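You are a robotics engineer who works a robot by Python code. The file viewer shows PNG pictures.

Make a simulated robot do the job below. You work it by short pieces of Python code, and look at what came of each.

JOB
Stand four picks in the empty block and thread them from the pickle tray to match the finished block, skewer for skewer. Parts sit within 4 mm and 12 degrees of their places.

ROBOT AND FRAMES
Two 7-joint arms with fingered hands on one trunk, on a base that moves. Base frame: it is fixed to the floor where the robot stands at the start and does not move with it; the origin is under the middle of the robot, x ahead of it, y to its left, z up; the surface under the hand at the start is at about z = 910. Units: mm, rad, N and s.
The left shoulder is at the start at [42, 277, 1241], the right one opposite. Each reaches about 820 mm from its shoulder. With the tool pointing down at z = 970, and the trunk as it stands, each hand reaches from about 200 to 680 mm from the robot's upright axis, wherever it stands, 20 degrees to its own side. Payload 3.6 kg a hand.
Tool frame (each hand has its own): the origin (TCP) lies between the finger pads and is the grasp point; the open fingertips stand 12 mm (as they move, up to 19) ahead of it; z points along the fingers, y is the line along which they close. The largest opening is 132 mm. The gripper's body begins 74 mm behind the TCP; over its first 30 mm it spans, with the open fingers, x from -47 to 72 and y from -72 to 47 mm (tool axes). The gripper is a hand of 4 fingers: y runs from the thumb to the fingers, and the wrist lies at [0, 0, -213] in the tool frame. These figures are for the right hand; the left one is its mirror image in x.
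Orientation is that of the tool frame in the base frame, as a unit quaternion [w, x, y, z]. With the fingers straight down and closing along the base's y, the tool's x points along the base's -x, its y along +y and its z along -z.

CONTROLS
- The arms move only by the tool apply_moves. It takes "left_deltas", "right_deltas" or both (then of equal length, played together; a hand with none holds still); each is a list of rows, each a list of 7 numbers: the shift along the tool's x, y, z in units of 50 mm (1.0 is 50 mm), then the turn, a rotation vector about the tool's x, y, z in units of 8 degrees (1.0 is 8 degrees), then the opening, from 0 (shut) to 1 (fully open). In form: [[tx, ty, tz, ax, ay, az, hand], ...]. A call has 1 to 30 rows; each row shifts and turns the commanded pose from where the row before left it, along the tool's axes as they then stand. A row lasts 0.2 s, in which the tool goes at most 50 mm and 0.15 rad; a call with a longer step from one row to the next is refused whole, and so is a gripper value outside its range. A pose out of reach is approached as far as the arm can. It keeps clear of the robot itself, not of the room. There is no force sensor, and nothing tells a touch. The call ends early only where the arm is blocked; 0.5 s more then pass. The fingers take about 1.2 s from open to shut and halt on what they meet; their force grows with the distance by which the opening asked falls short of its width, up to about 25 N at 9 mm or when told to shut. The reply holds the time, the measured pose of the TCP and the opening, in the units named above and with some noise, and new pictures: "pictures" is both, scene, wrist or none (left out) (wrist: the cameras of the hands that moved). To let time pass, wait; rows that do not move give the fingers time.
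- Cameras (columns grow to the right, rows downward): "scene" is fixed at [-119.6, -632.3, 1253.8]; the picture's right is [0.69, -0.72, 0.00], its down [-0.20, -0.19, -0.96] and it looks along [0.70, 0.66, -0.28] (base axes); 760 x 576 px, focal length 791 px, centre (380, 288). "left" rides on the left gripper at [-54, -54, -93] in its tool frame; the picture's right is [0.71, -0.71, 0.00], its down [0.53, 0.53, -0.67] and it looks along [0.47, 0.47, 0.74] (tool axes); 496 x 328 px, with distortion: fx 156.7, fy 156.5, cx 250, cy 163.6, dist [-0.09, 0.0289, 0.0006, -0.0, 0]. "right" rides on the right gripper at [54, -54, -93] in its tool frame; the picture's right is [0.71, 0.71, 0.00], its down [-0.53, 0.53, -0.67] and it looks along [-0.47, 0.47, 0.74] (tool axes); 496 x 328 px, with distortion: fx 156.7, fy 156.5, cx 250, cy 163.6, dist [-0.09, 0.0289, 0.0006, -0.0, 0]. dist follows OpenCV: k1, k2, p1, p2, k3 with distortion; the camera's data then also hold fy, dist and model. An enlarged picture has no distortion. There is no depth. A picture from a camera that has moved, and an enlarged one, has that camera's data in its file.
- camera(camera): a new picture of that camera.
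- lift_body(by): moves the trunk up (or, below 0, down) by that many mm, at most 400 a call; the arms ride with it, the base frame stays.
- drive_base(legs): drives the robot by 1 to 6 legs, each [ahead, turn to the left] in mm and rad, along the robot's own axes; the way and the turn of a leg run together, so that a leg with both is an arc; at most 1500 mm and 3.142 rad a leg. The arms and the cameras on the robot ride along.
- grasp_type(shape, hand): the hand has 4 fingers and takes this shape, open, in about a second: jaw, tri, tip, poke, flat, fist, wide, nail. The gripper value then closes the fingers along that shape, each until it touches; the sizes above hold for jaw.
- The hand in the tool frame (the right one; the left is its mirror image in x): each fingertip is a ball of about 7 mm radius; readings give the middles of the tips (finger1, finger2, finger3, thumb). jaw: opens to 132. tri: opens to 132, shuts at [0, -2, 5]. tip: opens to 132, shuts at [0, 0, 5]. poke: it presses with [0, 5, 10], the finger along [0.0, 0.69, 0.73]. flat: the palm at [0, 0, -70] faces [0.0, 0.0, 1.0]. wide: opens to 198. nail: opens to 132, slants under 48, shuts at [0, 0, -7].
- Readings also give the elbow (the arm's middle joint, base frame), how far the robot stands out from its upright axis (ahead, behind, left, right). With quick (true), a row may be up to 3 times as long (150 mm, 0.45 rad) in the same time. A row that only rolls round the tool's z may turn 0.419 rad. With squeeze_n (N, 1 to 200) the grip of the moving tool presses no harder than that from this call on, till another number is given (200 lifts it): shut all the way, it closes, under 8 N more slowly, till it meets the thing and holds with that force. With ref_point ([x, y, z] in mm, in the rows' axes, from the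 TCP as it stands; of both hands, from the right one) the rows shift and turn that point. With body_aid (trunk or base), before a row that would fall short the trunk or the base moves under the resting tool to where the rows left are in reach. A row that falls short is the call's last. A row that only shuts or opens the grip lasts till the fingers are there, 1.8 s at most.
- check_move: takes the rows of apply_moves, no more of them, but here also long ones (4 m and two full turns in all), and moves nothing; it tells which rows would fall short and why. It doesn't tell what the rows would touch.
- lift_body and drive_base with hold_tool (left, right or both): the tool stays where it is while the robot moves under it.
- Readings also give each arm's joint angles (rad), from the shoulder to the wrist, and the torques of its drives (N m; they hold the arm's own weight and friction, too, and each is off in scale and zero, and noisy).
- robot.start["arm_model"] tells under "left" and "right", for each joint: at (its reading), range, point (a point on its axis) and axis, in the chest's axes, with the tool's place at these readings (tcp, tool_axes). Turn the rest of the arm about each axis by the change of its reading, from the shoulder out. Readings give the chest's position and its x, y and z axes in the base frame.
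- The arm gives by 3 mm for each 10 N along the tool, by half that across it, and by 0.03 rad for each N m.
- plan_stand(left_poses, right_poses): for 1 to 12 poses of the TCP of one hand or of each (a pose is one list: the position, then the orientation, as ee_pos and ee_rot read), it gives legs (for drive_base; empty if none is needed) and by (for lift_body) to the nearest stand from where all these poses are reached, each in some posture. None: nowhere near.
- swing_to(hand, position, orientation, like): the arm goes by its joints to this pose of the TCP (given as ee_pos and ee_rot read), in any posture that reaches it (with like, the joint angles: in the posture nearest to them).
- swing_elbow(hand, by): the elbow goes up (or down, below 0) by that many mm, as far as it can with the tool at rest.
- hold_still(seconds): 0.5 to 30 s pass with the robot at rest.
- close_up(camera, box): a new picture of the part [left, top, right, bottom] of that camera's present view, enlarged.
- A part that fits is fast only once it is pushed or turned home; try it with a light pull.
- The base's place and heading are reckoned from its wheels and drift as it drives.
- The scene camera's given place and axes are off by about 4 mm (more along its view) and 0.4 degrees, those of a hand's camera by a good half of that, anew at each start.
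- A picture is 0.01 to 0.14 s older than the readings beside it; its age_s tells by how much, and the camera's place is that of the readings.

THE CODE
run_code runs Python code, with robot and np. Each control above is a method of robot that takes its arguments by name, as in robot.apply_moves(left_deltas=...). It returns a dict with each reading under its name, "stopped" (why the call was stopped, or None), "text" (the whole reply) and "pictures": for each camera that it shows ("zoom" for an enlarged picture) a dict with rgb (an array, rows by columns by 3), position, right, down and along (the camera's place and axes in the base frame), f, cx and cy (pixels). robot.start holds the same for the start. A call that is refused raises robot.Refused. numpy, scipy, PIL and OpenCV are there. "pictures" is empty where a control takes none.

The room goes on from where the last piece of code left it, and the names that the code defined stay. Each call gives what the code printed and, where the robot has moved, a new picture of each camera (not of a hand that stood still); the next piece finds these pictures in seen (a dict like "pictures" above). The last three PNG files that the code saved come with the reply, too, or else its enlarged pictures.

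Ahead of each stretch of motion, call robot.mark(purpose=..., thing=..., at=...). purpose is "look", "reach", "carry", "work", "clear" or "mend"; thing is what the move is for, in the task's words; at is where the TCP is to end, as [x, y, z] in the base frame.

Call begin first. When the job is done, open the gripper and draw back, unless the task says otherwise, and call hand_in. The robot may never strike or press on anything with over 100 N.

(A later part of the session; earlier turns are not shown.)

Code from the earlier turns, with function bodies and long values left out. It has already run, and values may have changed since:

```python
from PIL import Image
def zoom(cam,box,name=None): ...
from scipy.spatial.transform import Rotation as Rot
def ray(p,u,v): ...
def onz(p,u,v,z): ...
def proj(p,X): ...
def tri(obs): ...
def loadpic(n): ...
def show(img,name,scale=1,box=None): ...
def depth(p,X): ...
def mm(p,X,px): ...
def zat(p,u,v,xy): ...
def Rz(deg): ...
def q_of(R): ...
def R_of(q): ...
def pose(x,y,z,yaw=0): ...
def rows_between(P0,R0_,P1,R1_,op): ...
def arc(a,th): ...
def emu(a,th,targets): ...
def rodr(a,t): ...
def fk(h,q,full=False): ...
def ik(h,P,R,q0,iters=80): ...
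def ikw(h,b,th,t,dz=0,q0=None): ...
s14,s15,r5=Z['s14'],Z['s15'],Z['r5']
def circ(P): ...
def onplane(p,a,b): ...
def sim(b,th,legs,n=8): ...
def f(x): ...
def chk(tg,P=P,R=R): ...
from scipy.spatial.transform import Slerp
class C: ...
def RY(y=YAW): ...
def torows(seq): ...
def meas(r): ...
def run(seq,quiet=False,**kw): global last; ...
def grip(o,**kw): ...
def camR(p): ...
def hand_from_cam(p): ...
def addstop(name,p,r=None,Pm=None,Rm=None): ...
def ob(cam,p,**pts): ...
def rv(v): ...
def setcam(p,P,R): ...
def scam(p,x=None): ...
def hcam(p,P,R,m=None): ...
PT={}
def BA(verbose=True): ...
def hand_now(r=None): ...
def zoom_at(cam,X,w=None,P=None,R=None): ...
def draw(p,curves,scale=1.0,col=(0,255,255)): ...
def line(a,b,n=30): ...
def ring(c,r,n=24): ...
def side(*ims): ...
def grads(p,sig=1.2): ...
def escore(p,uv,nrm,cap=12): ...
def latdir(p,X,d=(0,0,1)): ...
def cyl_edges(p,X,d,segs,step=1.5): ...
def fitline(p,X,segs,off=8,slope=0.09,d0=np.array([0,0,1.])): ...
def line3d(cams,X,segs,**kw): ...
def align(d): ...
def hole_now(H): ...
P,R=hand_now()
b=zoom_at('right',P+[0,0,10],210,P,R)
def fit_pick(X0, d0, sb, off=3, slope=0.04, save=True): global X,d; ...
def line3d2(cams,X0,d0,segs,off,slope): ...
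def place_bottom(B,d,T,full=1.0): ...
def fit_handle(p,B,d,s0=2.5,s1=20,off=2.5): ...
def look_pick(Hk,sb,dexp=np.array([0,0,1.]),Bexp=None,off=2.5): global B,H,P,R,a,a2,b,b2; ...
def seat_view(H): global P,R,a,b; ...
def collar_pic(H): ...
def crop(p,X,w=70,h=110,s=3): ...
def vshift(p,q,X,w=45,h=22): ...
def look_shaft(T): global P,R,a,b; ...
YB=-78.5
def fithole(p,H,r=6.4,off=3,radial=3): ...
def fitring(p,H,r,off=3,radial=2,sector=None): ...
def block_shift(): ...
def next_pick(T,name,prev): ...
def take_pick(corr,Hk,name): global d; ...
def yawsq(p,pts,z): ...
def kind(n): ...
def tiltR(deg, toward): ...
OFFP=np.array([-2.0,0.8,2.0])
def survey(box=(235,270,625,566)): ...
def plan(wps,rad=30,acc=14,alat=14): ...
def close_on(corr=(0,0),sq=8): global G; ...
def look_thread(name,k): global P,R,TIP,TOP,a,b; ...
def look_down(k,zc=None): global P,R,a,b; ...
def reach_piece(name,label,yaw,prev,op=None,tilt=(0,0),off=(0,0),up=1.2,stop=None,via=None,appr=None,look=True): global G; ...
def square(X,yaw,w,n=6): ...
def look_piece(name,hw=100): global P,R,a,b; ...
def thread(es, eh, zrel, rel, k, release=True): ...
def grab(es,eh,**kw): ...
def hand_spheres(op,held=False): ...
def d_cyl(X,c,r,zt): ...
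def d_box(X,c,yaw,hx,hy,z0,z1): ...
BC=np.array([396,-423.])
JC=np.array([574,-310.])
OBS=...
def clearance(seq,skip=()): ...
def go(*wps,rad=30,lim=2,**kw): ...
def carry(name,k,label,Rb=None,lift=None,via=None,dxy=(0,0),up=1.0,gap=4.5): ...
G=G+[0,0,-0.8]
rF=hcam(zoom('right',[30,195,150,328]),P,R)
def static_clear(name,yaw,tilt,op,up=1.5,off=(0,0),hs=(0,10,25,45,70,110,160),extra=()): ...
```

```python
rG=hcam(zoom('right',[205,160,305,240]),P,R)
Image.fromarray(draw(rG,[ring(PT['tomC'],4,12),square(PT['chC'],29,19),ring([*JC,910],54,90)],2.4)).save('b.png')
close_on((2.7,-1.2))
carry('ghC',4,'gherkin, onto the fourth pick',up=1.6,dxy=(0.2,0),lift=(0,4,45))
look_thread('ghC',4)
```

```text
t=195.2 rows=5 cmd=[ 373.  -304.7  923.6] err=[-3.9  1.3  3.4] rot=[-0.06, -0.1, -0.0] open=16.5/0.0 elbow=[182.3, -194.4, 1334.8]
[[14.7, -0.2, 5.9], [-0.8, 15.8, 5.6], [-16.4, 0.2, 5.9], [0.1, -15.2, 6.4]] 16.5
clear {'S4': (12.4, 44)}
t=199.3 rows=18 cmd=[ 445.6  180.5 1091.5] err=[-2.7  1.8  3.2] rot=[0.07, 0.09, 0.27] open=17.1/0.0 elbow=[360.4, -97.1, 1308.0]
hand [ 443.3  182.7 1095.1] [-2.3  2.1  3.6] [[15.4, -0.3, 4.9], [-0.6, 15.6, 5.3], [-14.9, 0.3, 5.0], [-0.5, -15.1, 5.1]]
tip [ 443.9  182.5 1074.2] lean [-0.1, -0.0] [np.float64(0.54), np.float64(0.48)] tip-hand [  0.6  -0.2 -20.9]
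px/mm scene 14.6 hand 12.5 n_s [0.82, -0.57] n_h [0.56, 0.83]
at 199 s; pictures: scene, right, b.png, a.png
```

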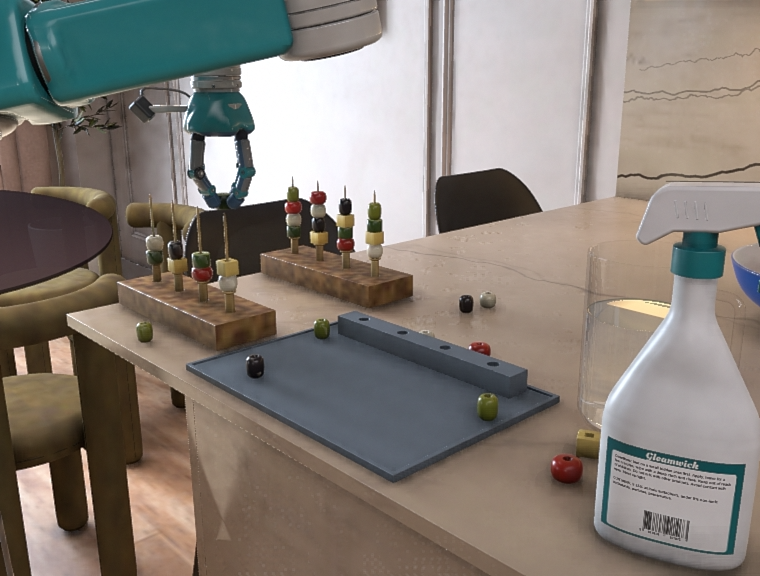

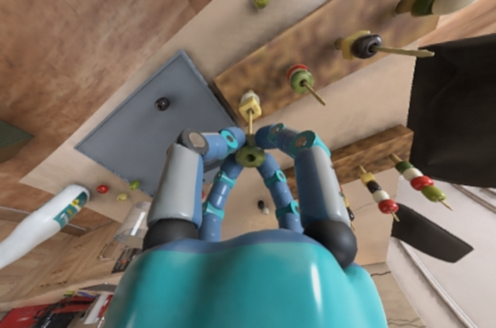

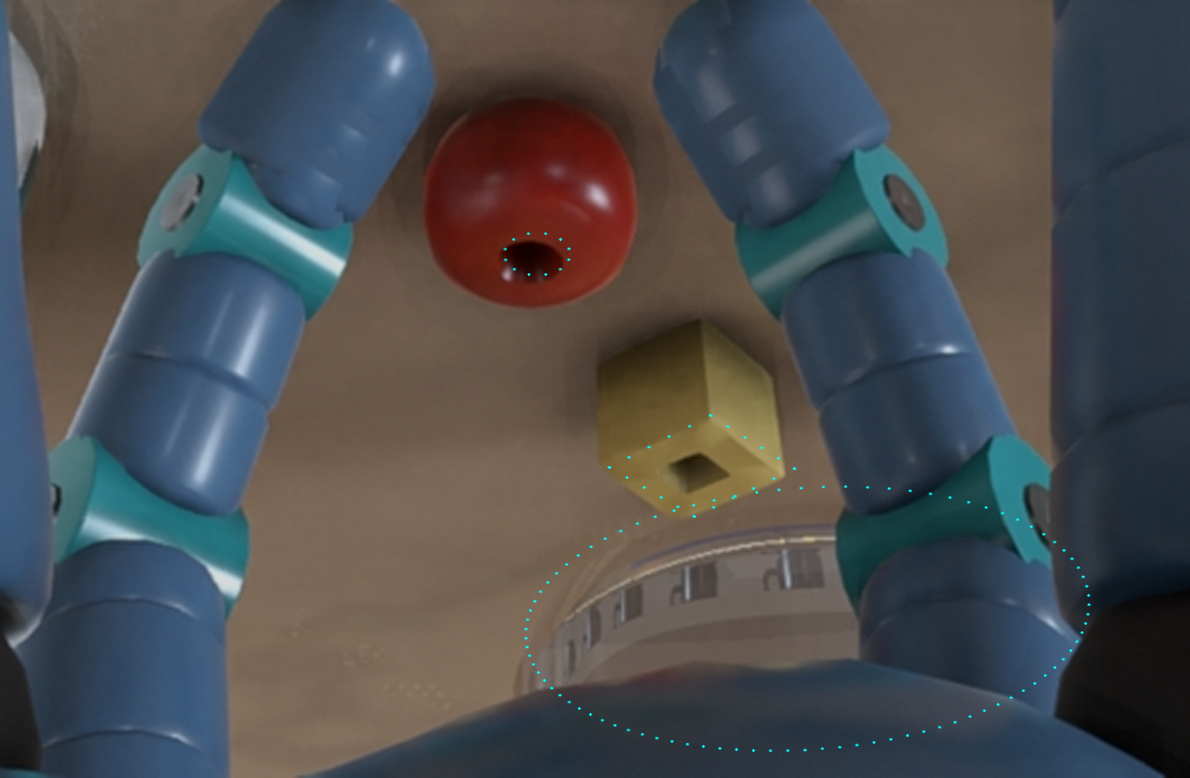

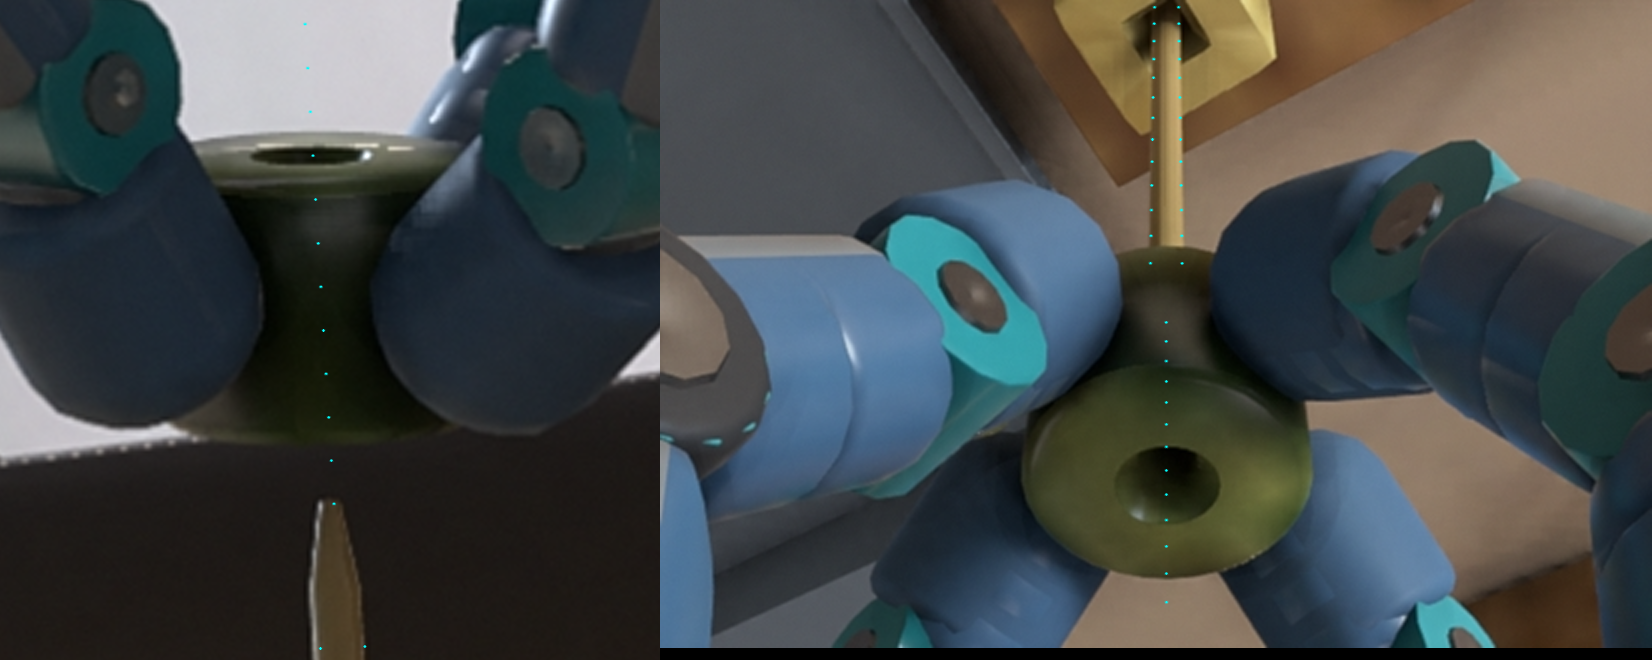

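```python
thread(0.3,0.0,1028.8,33,4)
```

```text
t=202.1 rows=10 cmd=[ 445.4  180.7 1026.3] err=[-3.1 -0.6  3.5] rot=[0.07, 0.09, 0.27] open=31.6/33.0 elbow=[367.8, -98.8, 1276.9]
hand [ 443.9  180.2 1030.3] [-1.4 -0.5  4. ] [[23.1, -0.3, 4.7], [-0.1, 23.0, 5.6], [-23.1, 0.6, 6.5], [-0.7, -23.1, 5.0]]
at 202 s; pictures: scene, right, a.png
```

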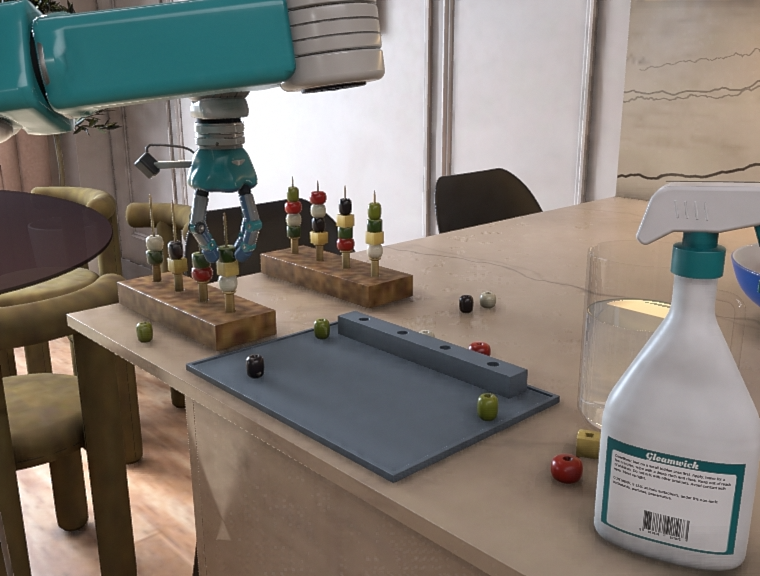

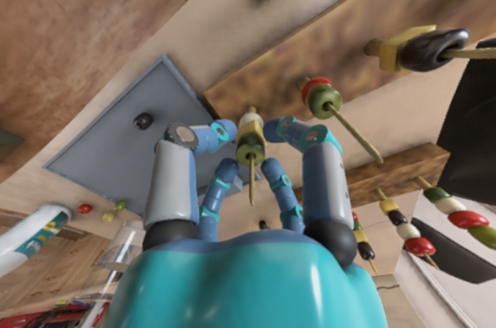

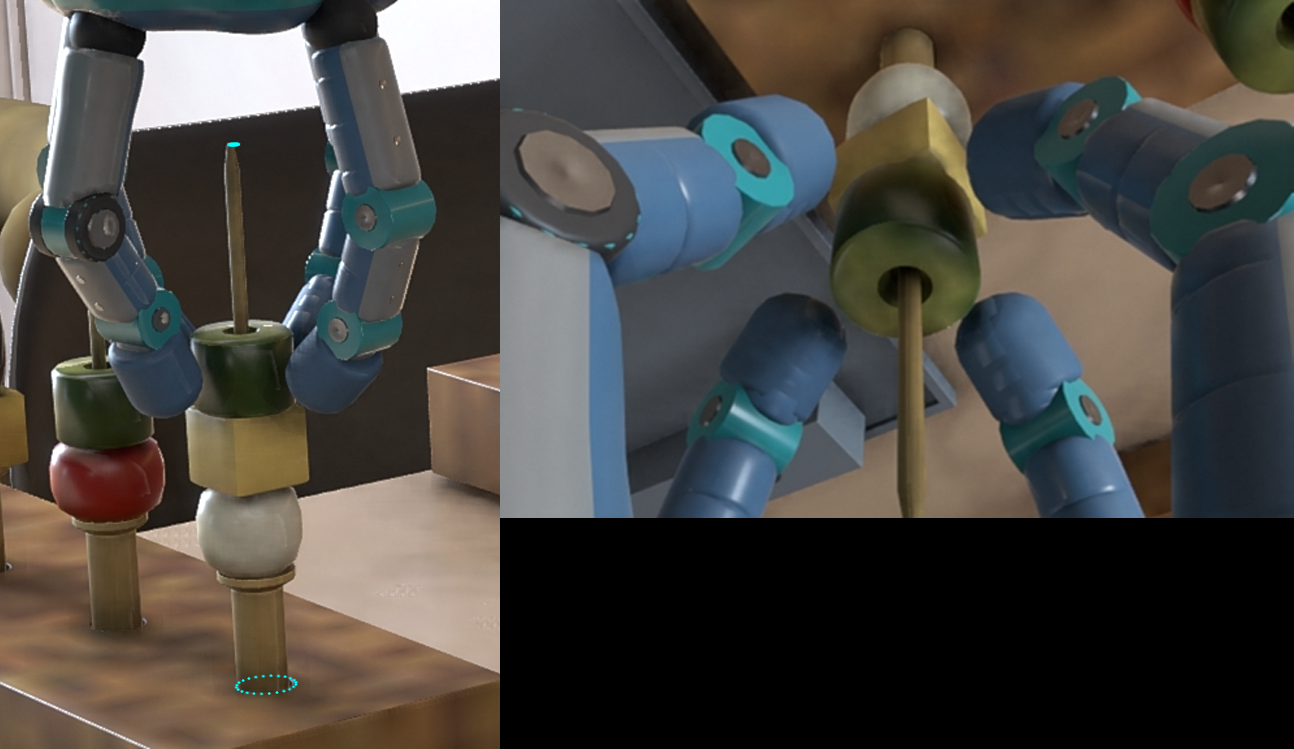

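```python
OFFP=np.array([-3.2,0.8,2.6])
reach_piece('tomC','tomato for the first skewer',-49,'gherkin on the fourth skewer',op=40,up=1.2,stop=26,tilt=(3,100),off=(0,1.5))
print(clearance(plan([(G,None,None,10)]),('tomC',)))
```

```text
clear {'bottle': (11.9, 31), 'tomC': (14.4, 27), 'S3': (15.0, 4)}
t=207.3 rows=20 cmd=[ 432.  -318.5  949.1] err=[-3.  -0.2  5.4] rot=[0.15, 0.16, -0.08] open=37.2/40.0 elbow=[209.6, -190.0, 1323.0]
hand [ 430.9 -317.8  953.3] [-1.1  0.8  4.1] [[25.5, 0.6, 4.4], [0.2, 26.2, 5.7], [-26.1, -0.3, 5.8], [0.6, -27.5, 5.4]]
px/mm scene 7.1 hand 8.8 n_s [0.49, -0.87] n_h [0.17, 0.98] cross-ring [2.  1.9 0. ]
{'chC': (9.2, 11), 'bottle': (10.6, 31)}
at 207 s; pictures: scene, right, a.png
```

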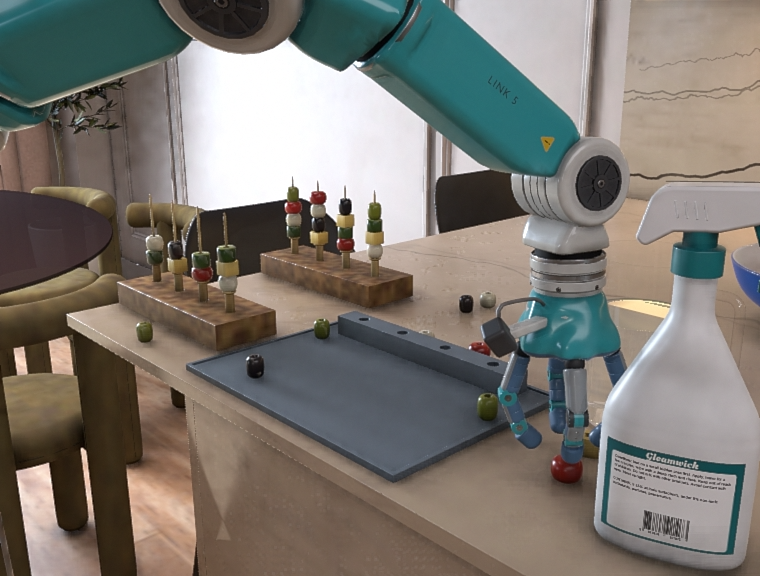

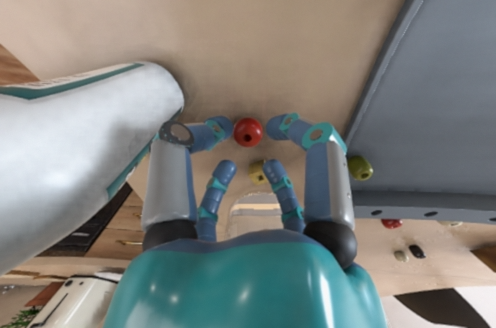

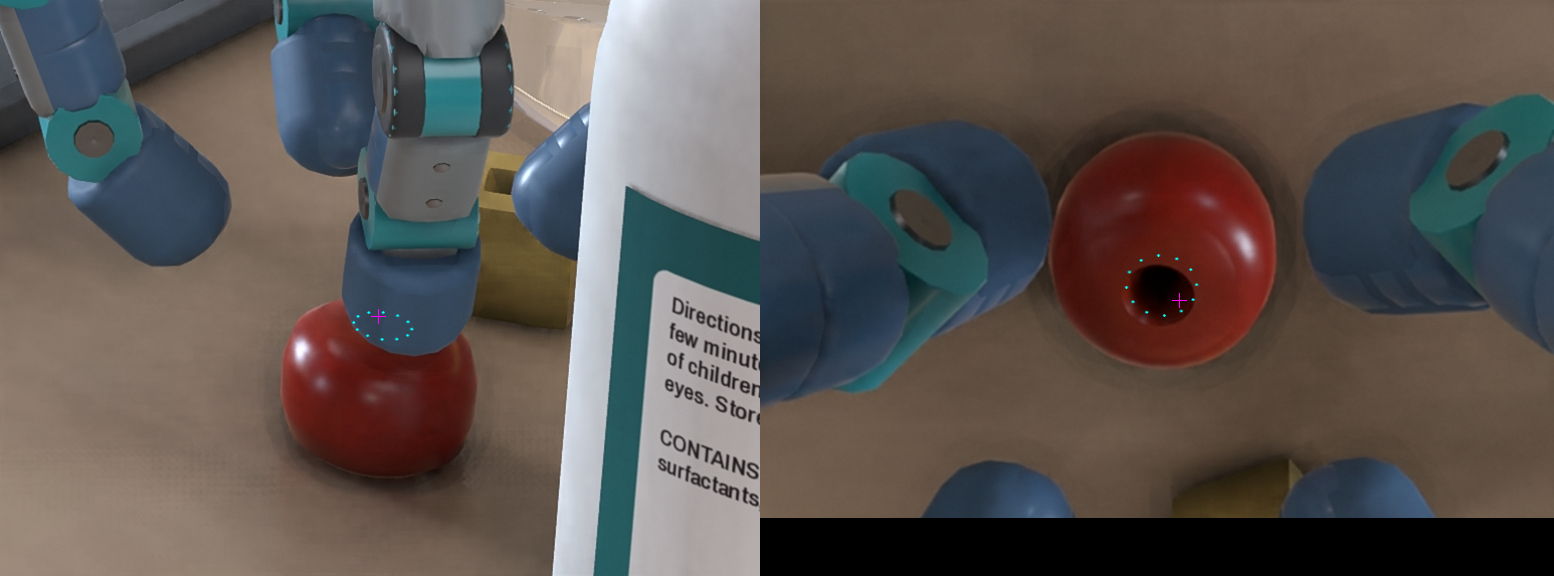

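```python
rH=hcam(zoom('right',[205,150,315,240]),P,R)
Image.fromarray(draw(rH,[square(PT['chC'],29,19),ring([*JC,910],54,90)],2.4)).save('b.png')
G=G+[0,0,-0.5]
close_on((-0.7,-1.0))
OFFB=np.array([-1.6,1.3,2.9])
Rb=tiltR(1.5,100-29.5)@RY(YB)
carry('tomC',1,'tomato, onto the first pick',Rb=Rb,up=1.2,dxy=(0.6,-0.6),lift=(-2,8,50))
look_thread('tomC',1)
```

```text
t=209.5 rows=5 cmd=[ 431.6 -320.9  922.7] err=[-1.4  0.1  4. ] rot=[0.15, 0.16, -0.08] open=17.9/0.0 elbow=[222.3, -193.0, 1309.6]
[[16.7, -0.7, 5.9], [-0.3, 16.6, 7.0], [-17.2, 0.5, 6.0], [0.4, -18.4, 5.6]] 17.9
clear {'S1': (11.9, 44), 'S4': (11.9, 44), 'S3': (12.2, 44), 'S2': (12.5, 44), 'chC': (13.2, 11), 'bottle': (14.4, 31)}
t=215.3 rows=23 cmd=[ 457.8  377.8 1091.5] err=[-3.3  1.8  2.9] rot=[0.16, -0.22, -0.05] open=18.9/0.0 elbow=[435.1, 94.4, 1304.0]
hand [ 456.3  380.4 1094.8] [-1.5  2.7  3.3] [[16.6, 0.1, 4.5], [-0.2, 16.4, 6.6], [-17.2, 0.5, 6.0], [-0.7, -17.3, 6.2]]
tip [ 456.7  380.2 1074.2] lean [-0.2, 0.1] [np.float64(0.54), np.float64(0.52)] tip-hand [  0.4  -0.2 -20.6]
px/mm scene 12.8 hand 12.6 n_s [0.87, -0.49] n_h [0.59, 0.81]
at 215 s; pictures: scene, right, b.png, a.png
```

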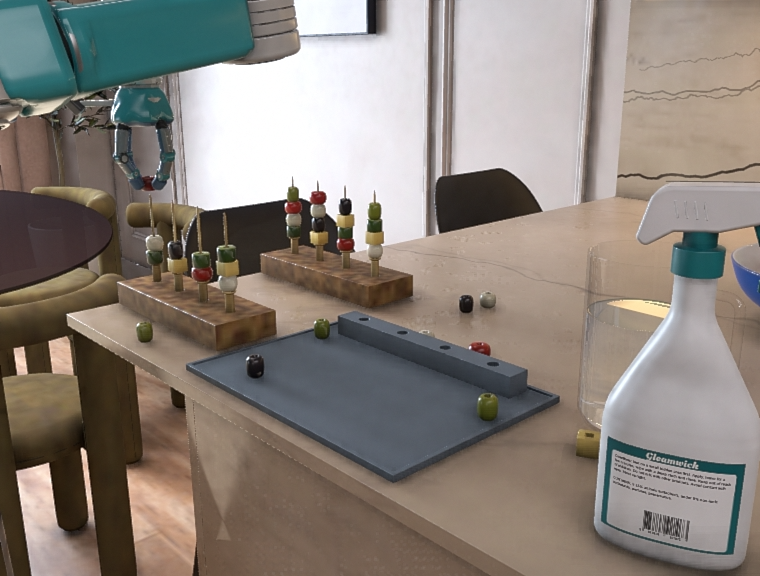

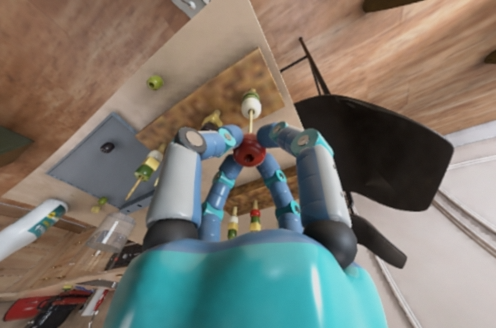

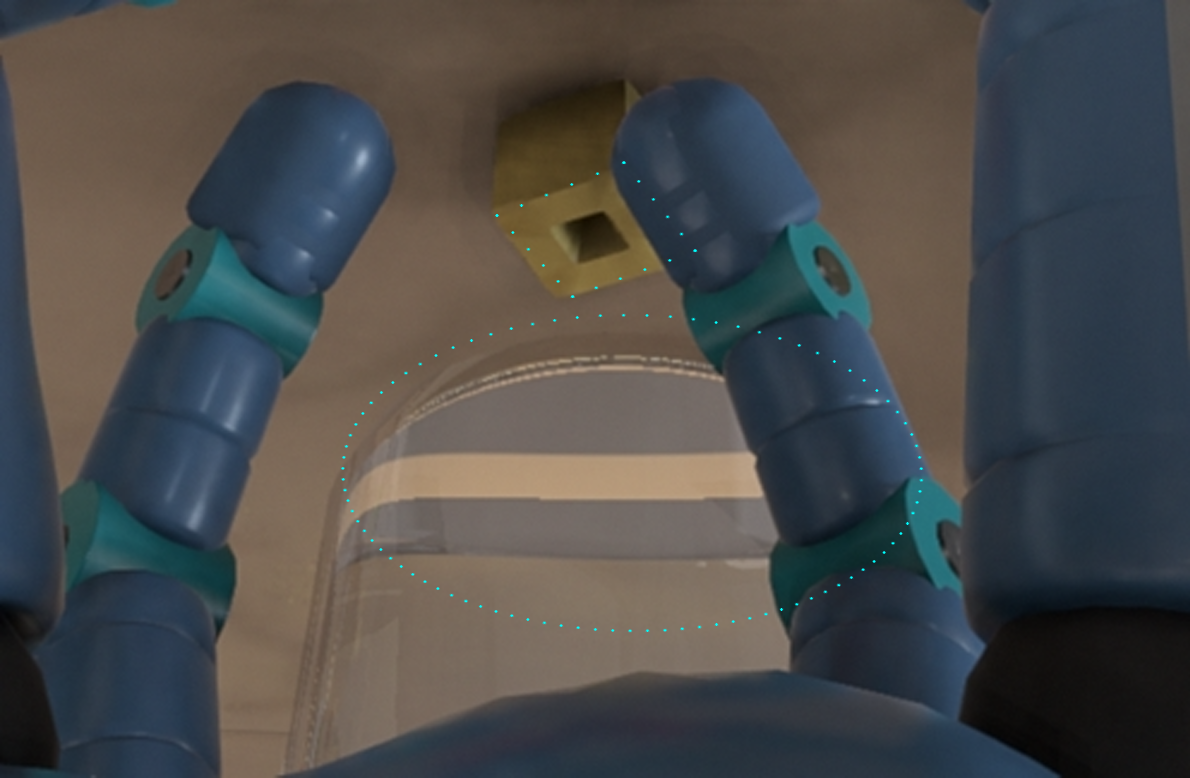

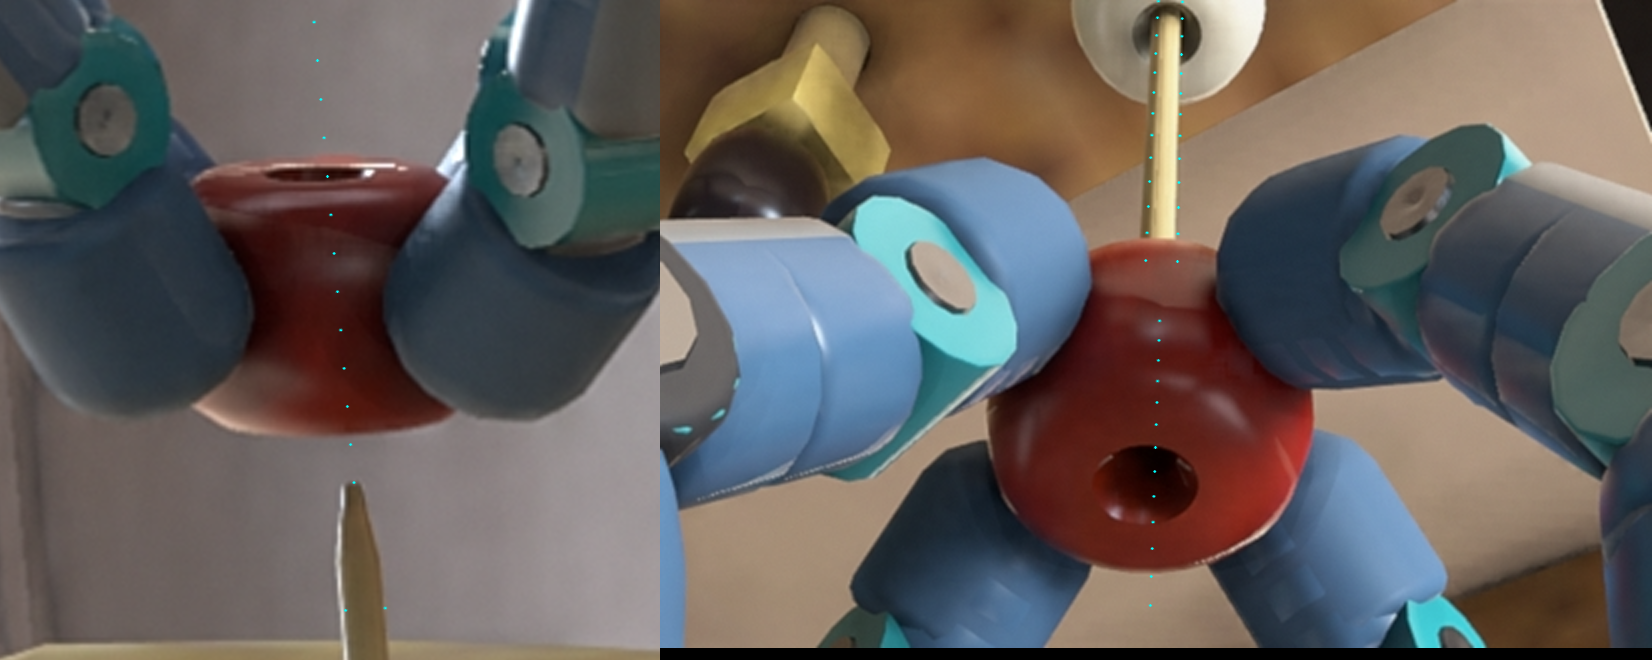

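```python
thread(-1.0,-0.3,1028.9,37,1)
```

```text
t=218.3 rows=10 cmd=[ 458.8  377.4 1026.4] err=[-2.3  0.9  3.7] rot=[0.15, -0.06, -0.05] open=35.6/37.0 elbow=[440.3, 92.5, 1268.3]
hand [ 457.6  378.2 1030.2] [-1.2  0.8  3.8] [[25.3, -0.1, 5.0], [0.2, 26.3, 5.9], [-25.3, 0.3, 5.4], [0.4, -24.6, 5.9]]
at 218 s; pictures: scene, right, a.png
```

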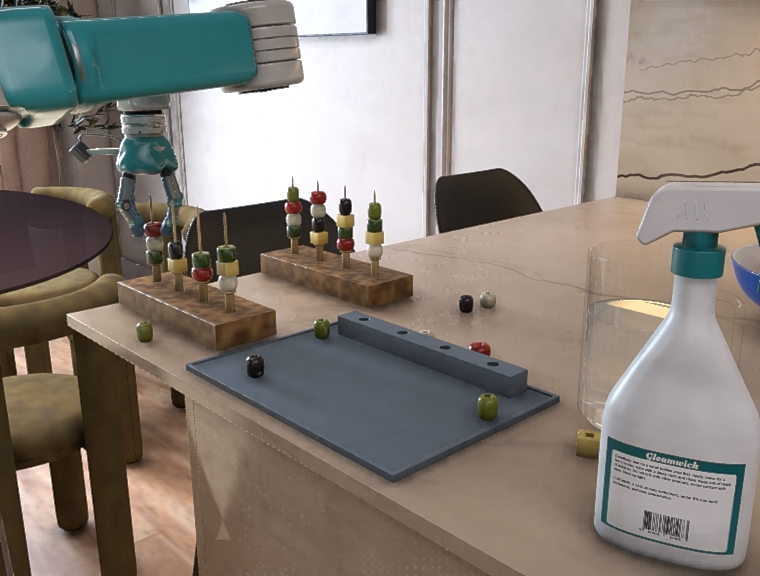

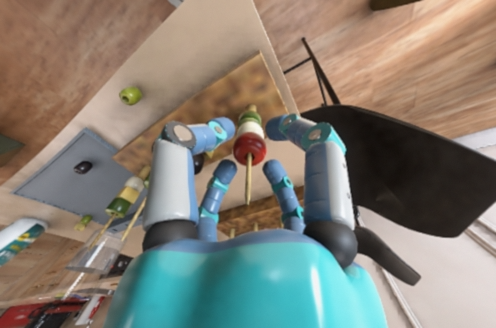

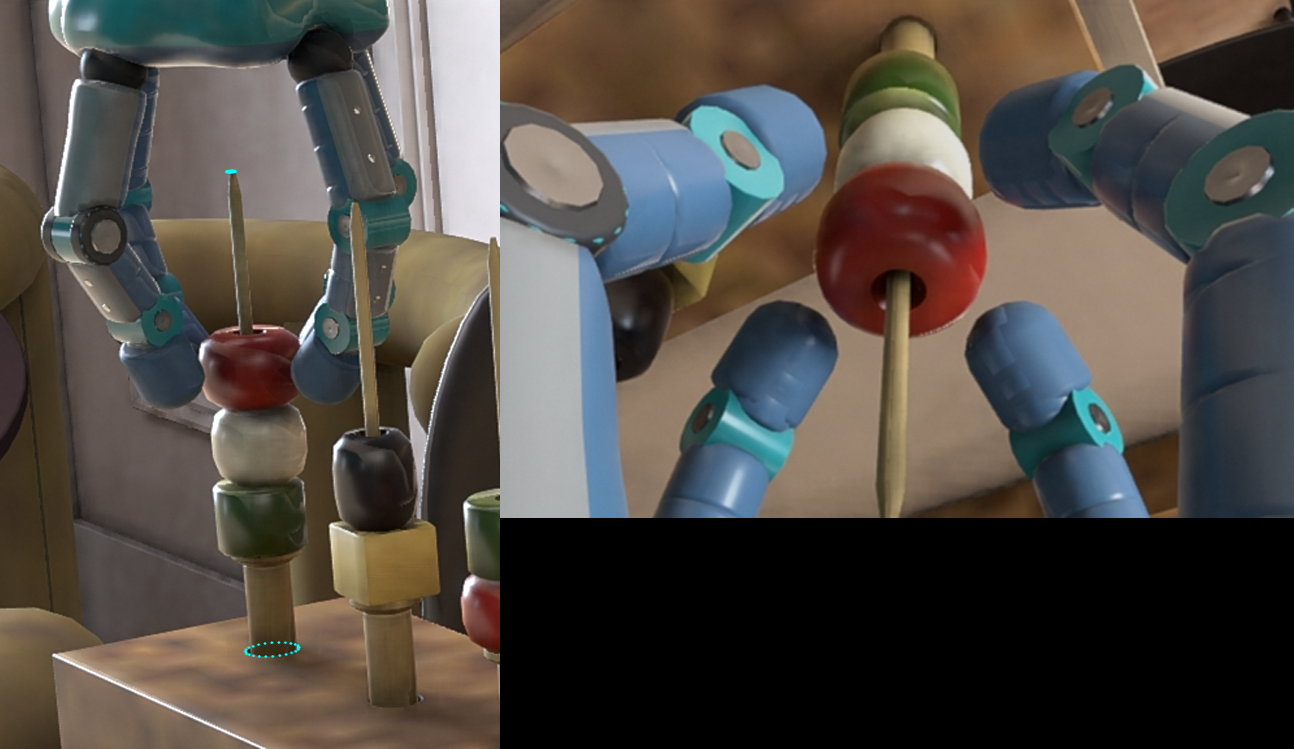

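```python
OFFP=np.array([-1.8,0.6,3.3])
print(static_clear('chC',-45,(7,180),35,off=(-2.5,0)))
def reach_piece2(name,label,yaw,prev,op,tilt,off,up,stop,side):
    global G
    w,h=kind(name)
    robot.mark(purpose='clear',thing=prev,at=[round(C.P[0]),round(C.P[1]),1100])
    Rg=tiltR(*tilt)@RY(yaw);cen=PT[name]-[0,0,h/2]+[off[0],off[1],up];G=cen-5*Rg[:,2]-OFFP
    robot.mark(purpose='reach',thing=label+' (drawing up from the skewer first)',at=G.round().tolist())
    st=G-Rg[:,2]*stop;above=st+np.array(side,float)
    top=np.array([C.P[0],C.P[1],1108]);f=(top[1]-125)/(top[1]-above[1]);mid=top+(above-top)*f;mid[2]=1102
    r=go((top,None,C.op,34),(mid,Slerp([0,1],Rot.from_matrix(np.array([C.R,Rg])))(f).as_matrix(),C.op,46),(above,Rg,op,46),(st,None,op,16),rad=[14,40,24])
    look_piece(name)
reach_piece2('chC','cheese for the third skewer',-45,'tomato on the first skewer',35,(7,180),(-2.5,0),2.6,25,(-28,10,32))
print(clearance(plan([(G,None,None,10)]),('chC',)))
```

```text
{'jug': (9.5, 13)}
clear {'jug': (12.3, 13), 'S2': (12.4, 22), 'chC': (14.6, 9), 'S4': (17.2, 0), 'S3': (19.8, 0)}
t=223.8 rows=25 cmd=[ 478.8 -311.4  948.1] err=[-4.4  2.3  2.6] rot=[0.09, 0.01, -0.0] open=34.0/35.0 elbow=[229.0, -188.4, 1313.2]
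hand [ 475.7 -310.5  951.1] [-3.1  0.9  3. ] [[23.3, 0.2, 5.9], [-0.4, 24.6, 6.6], [-25.3, 0.3, 5.4], [-0.5, -24.1, 4.7]]
px/mm scene 6.6 hand 8.6 n_s [0.47, -0.88] n_h [0.0, 1.0] cross-ring [-4.6  0.3  0. ]
{'jug': (9.5, 13)}
at 224 s; pictures: scene, right, a.png
```

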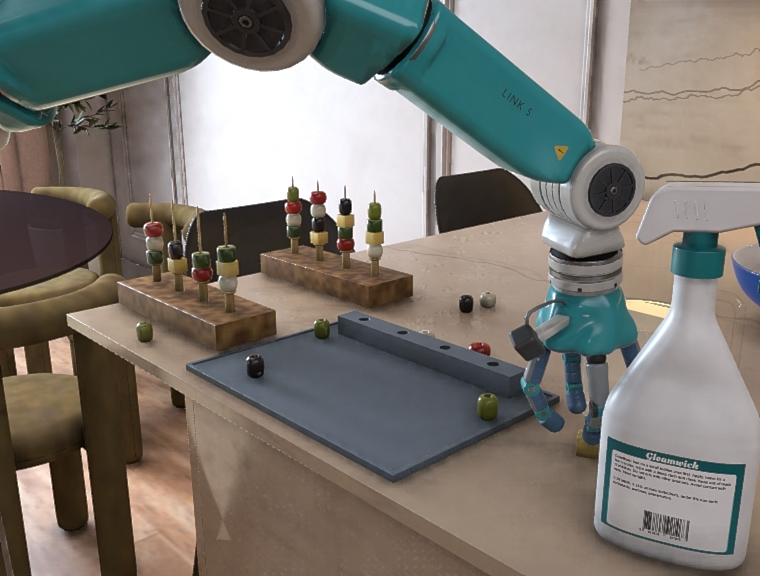

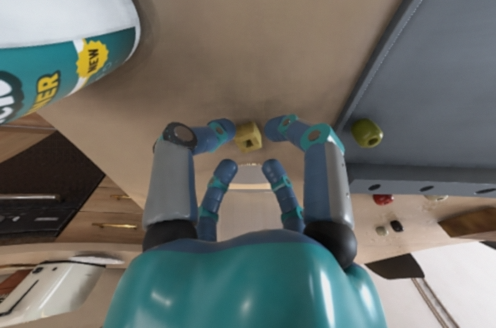

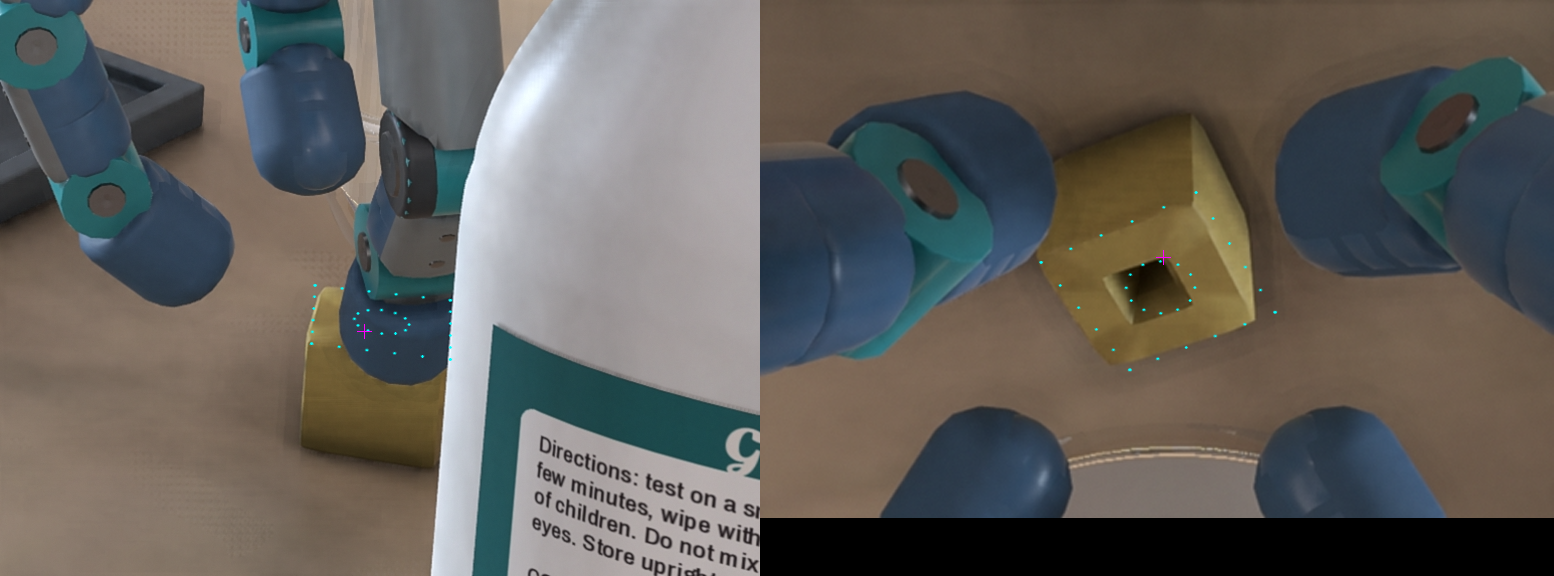

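```python
print(yawsq(b,[((1113-760)/1.6,365/1.6),((1255-760)/1.6,320/1.6),((1192-760)/1.6,200/1.6),((1040-760)/1.6,258/1.6),((1113-760)/1.6,365/1.6)],928))
G=G+[1.2,-1.6,0];Rg=tiltR(7,180)@RY(-48)
seq=plan([(G,Rg,None,9)]);print(clearance(seq,('chC',)))
r=run(seq+[(G,Rg,0)],squeeze_n=8);print(r['right_fingertips'],r['right_opening'])
look_piece('chC')
```

```text
(array([23.7, 23.7, 25.2, 24.1]), array([18.9, 19.4, 19. , 18.9]))
{'jug': (5.6, 13)}
t=227.0 rows=5 cmd=[ 483.  -313.   923.3] err=[-3.9  0.   2. ] rot=[-0.05, -0.14, 0.11] open=14.6/0.0 elbow=[244.7, -185.4, 1295.2]
[[15.2, 0.5, 4.8], [0.1, 14.8, 6.0], [-14.6, 0.1, 5.8], [-0.3, -14.1, 5.9]] 14.6
hand [ 480.  -312.5  926.2] [-3.   0.5  2.9] [[15.2, 0.5, 4.8], [0.1, 14.8, 6.0], [-14.6, 0.1, 5.8], [-0.3, -14.1, 5.9]]
px/mm scene 6.6 hand 10.0 n_s [0.47, -0.88] n_h [0.03, 1.0] cross-ring [-3.3 -1.7  0. ]
at 227 s; pictures: scene, right, a.png
```

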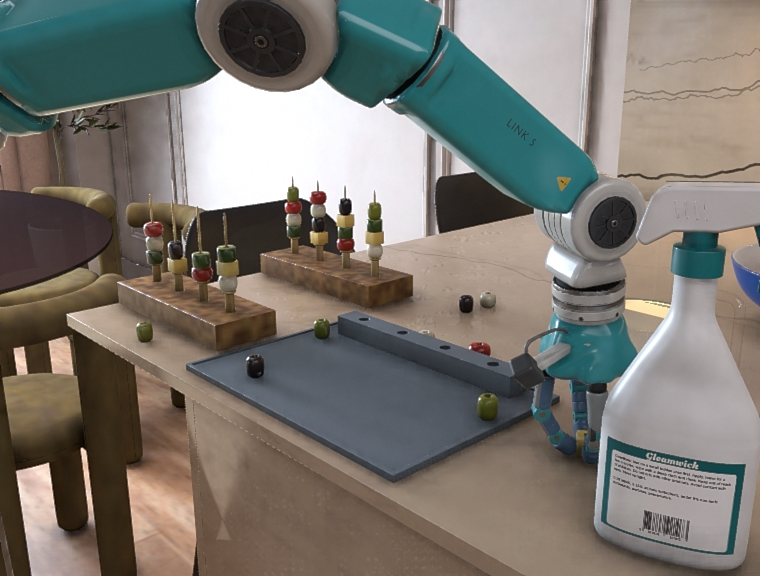

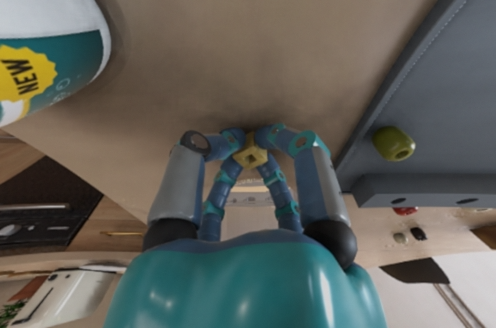

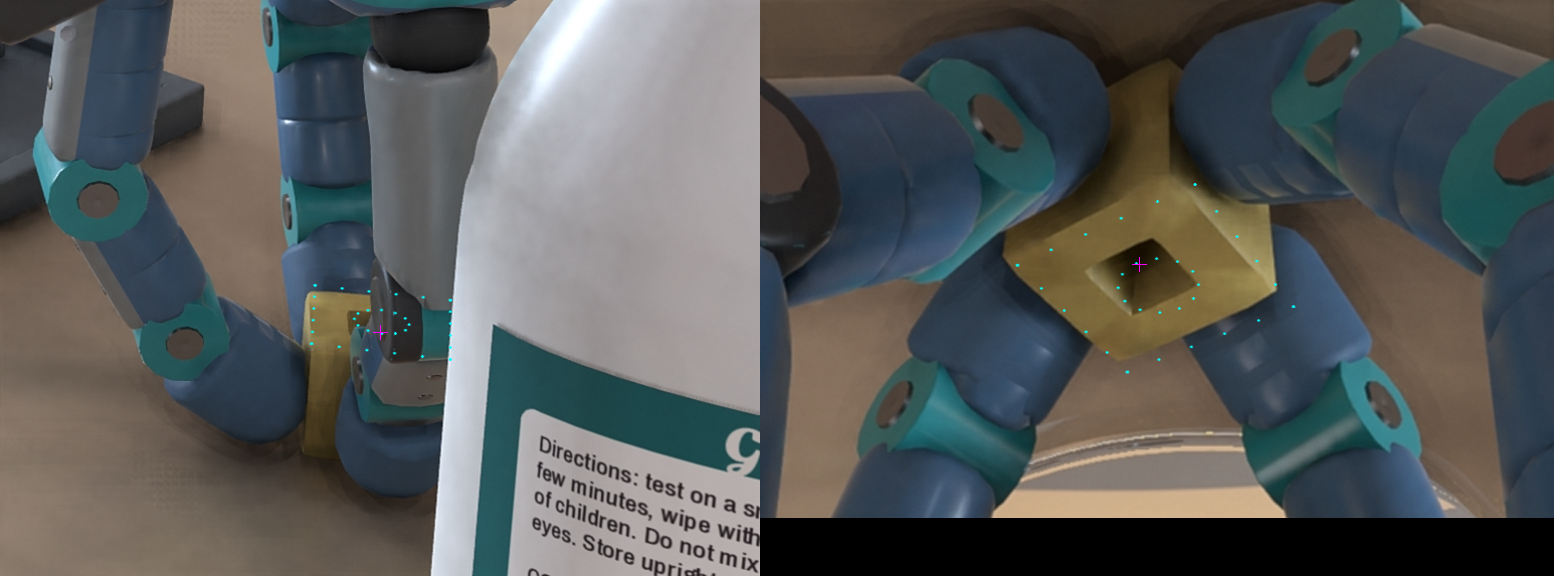

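```python
yw=yawsq(b,[((u-760)/1.6,v/1.6) for u,v in [(1003,256),(1115,361),(1276,290),(1169,175),(1003,256)]],928);print(yw)
cy=float(np.mean(yw[0]));Rb=Rz(-3.4-cy)@C.R
OFFB=np.array([-1.8,1.0,2.9])
dx=-(Rb[:,2]*5)[:2]
carry('chC',3,'cheese, onto the third pick',Rb=Rb,up=2.3,dxy=dx+[0,-0.4],lift=(-16,8,45))
look_thread('chC',3)
```

```text
(array([29.9, 31.7, 32.2, 30.5]), array([19.5, 19.8, 19.1, 19. ]))
clear {'jug': (8.9, 13), 'S3': (13.2, 44), 'S4': (13.7, 44)}
t=231.3 rows=19 cmd=[ 449.1  246.8 1092.1] err=[-3.3  1.9  2.9] rot=[0.22, -0.25, -0.11] open=12.7/0.0 elbow=[405.1, -26.7, 1313.4]
hand [ 446.8  248.5 1095.3] [-2.3  1.7  3.2] [[15.2, 0.5, 4.8], [0.1, 14.8, 6.0], [-14.4, -0.3, 5.6], [0.4, -12.6, 5.7]]
tip [ 447.5  247.3 1074.2] lean [-0.2, -0.0] [np.float64(0.56), np.float64(0.39)] tip-hand [  0.7  -1.2 -21.1]
px/mm scene 13.9 hand 12.4 n_s [0.84, -0.54] n_h [0.6, 0.8]
at 231 s; pictures: scene, right, a.png
```

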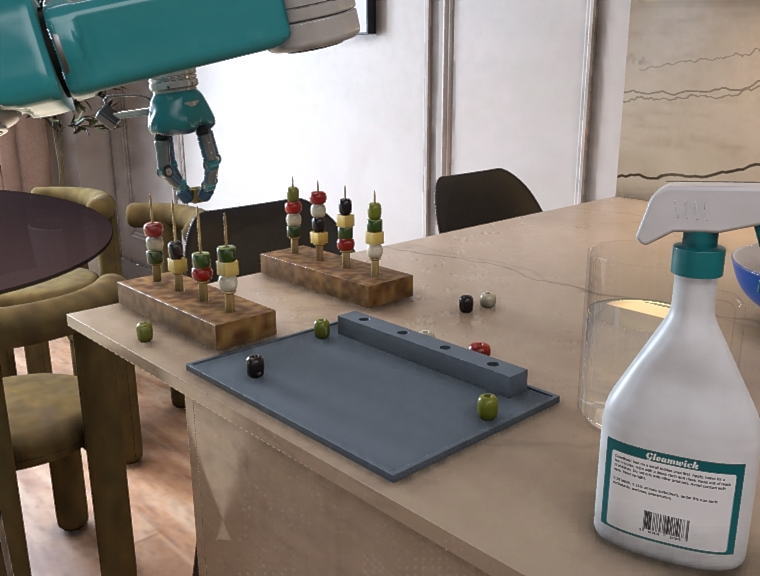

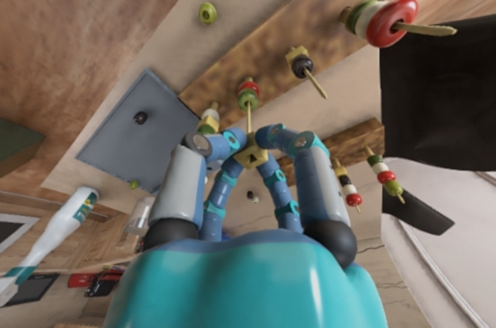

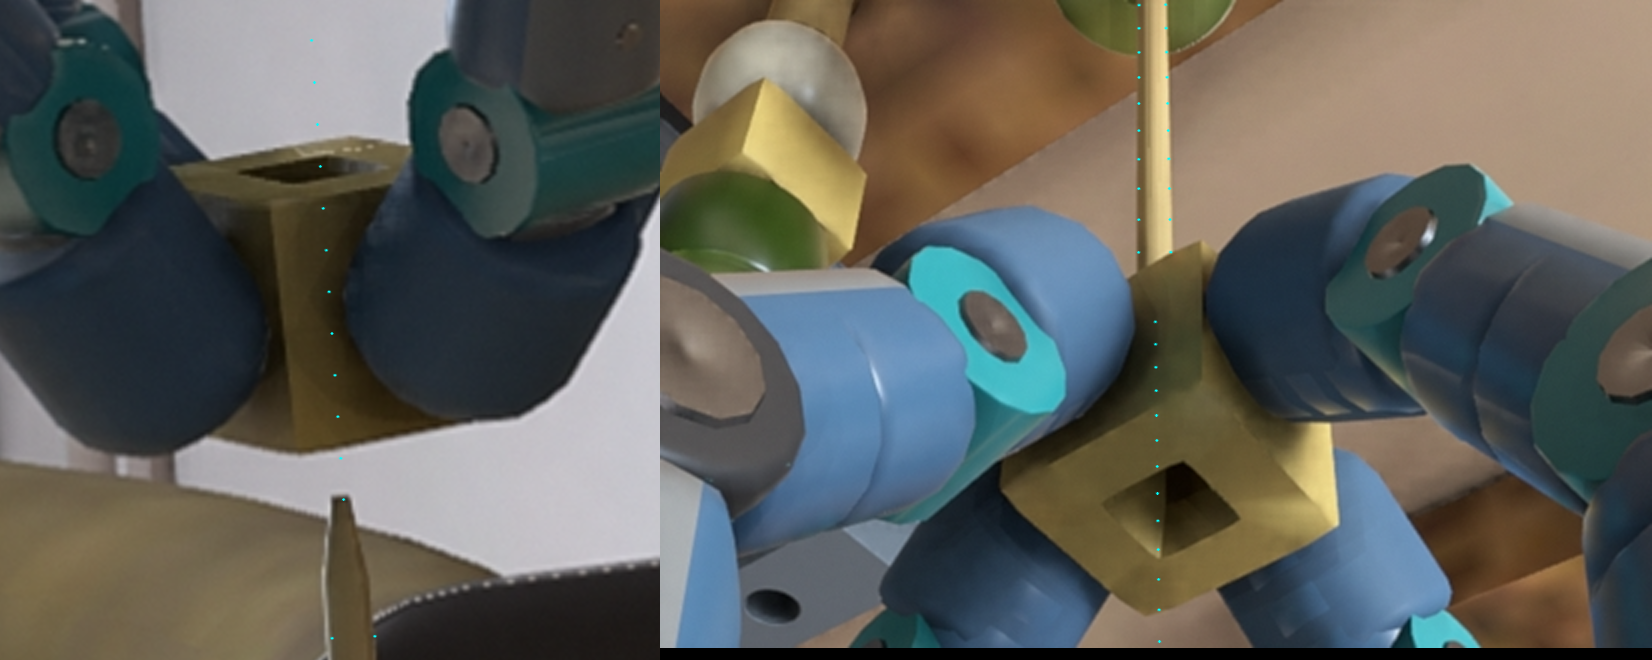

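```python
yw=yawsq(b,[((u-660)/2,v/2) for u,v in [(1000,485),(1148,614),(1339,524),(1203,380),(1000,485)]],1097.5);print(yw)
dy=-3.4-float(np.mean(yw[0]));print('turn',dy)
def thread(es,eh,zrel,rel,k,release=True,dR=None):
    sh=np.r_[np.linalg.solve(C.A,[-es,-eh]),0];Rn=C.R if dR is None else dR@C.R
    sh=sh+C.R@[0,0,6]-Rn@[0,0,6];t0=C.P+sh;Rm=Slerp([0,1],Rot.from_matrix(np.array([C.R,Rn])))(0.65).as_matrix()
    seq=[(C.P+sh*0.7+[0,0,-0.7],Rm,0),(t0+[0,0,-2.5],Rn,0),(t0+[0,0,-6.5],Rn,0),(t0+[0,0,-13],Rn,0)]
    z0=t0[2]-13;z1=zrel-2.9;n=max(1,int(np.ceil((z0-z1)/11.5)))
    for i in range(1,n+1):
        u=i/n;u=u+0.25*np.sin(np.pi*u)*u*0.8;seq.append((np.array([t0[0],t0[1],z0+(z1-z0)*min(u,1)]),Rn,0))
    if release: seq.append((seq[-1][0],Rn,rel))
    print('clear',clearance(seq,(f'S{k}',)))
    run(seq);look_down(k)
dR=Rz(np.clip(dy,-5,5))@tiltR(2.7,np.degrees(np.arctan2(C.A[0][1],C.A[0][0])))
thread(0.15,1.2,1028.0,30,3,dR=dR)
```

```text
(array([-2.6, -1.5, -2.1, -3. ]), array([19.7, 19. , 19.2, 18.8]))
turn -1.1
clear {'S4': (11.4, 22), 'S2': (13.9, 4)}
t=234.2 rows=10 cmd=[ 448.6  245.7 1025.1] err=[-2.5  1.9  4.3] rot=[-0.15, -0.27, 0.07] open=29.8/30.0 elbow=[407.1, -32.3, 1278.5]
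hand [ 447.1  246.9 1028.9] [-1.5  1.2  3.8] [[22.2, -0.3, 4.9], [-0.4, 22.0, 4.4], [-22.2, -0.5, 4.8], [-0.2, -22.4, 4.7]]
at 234 s; pictures: scene, right, a.png
```

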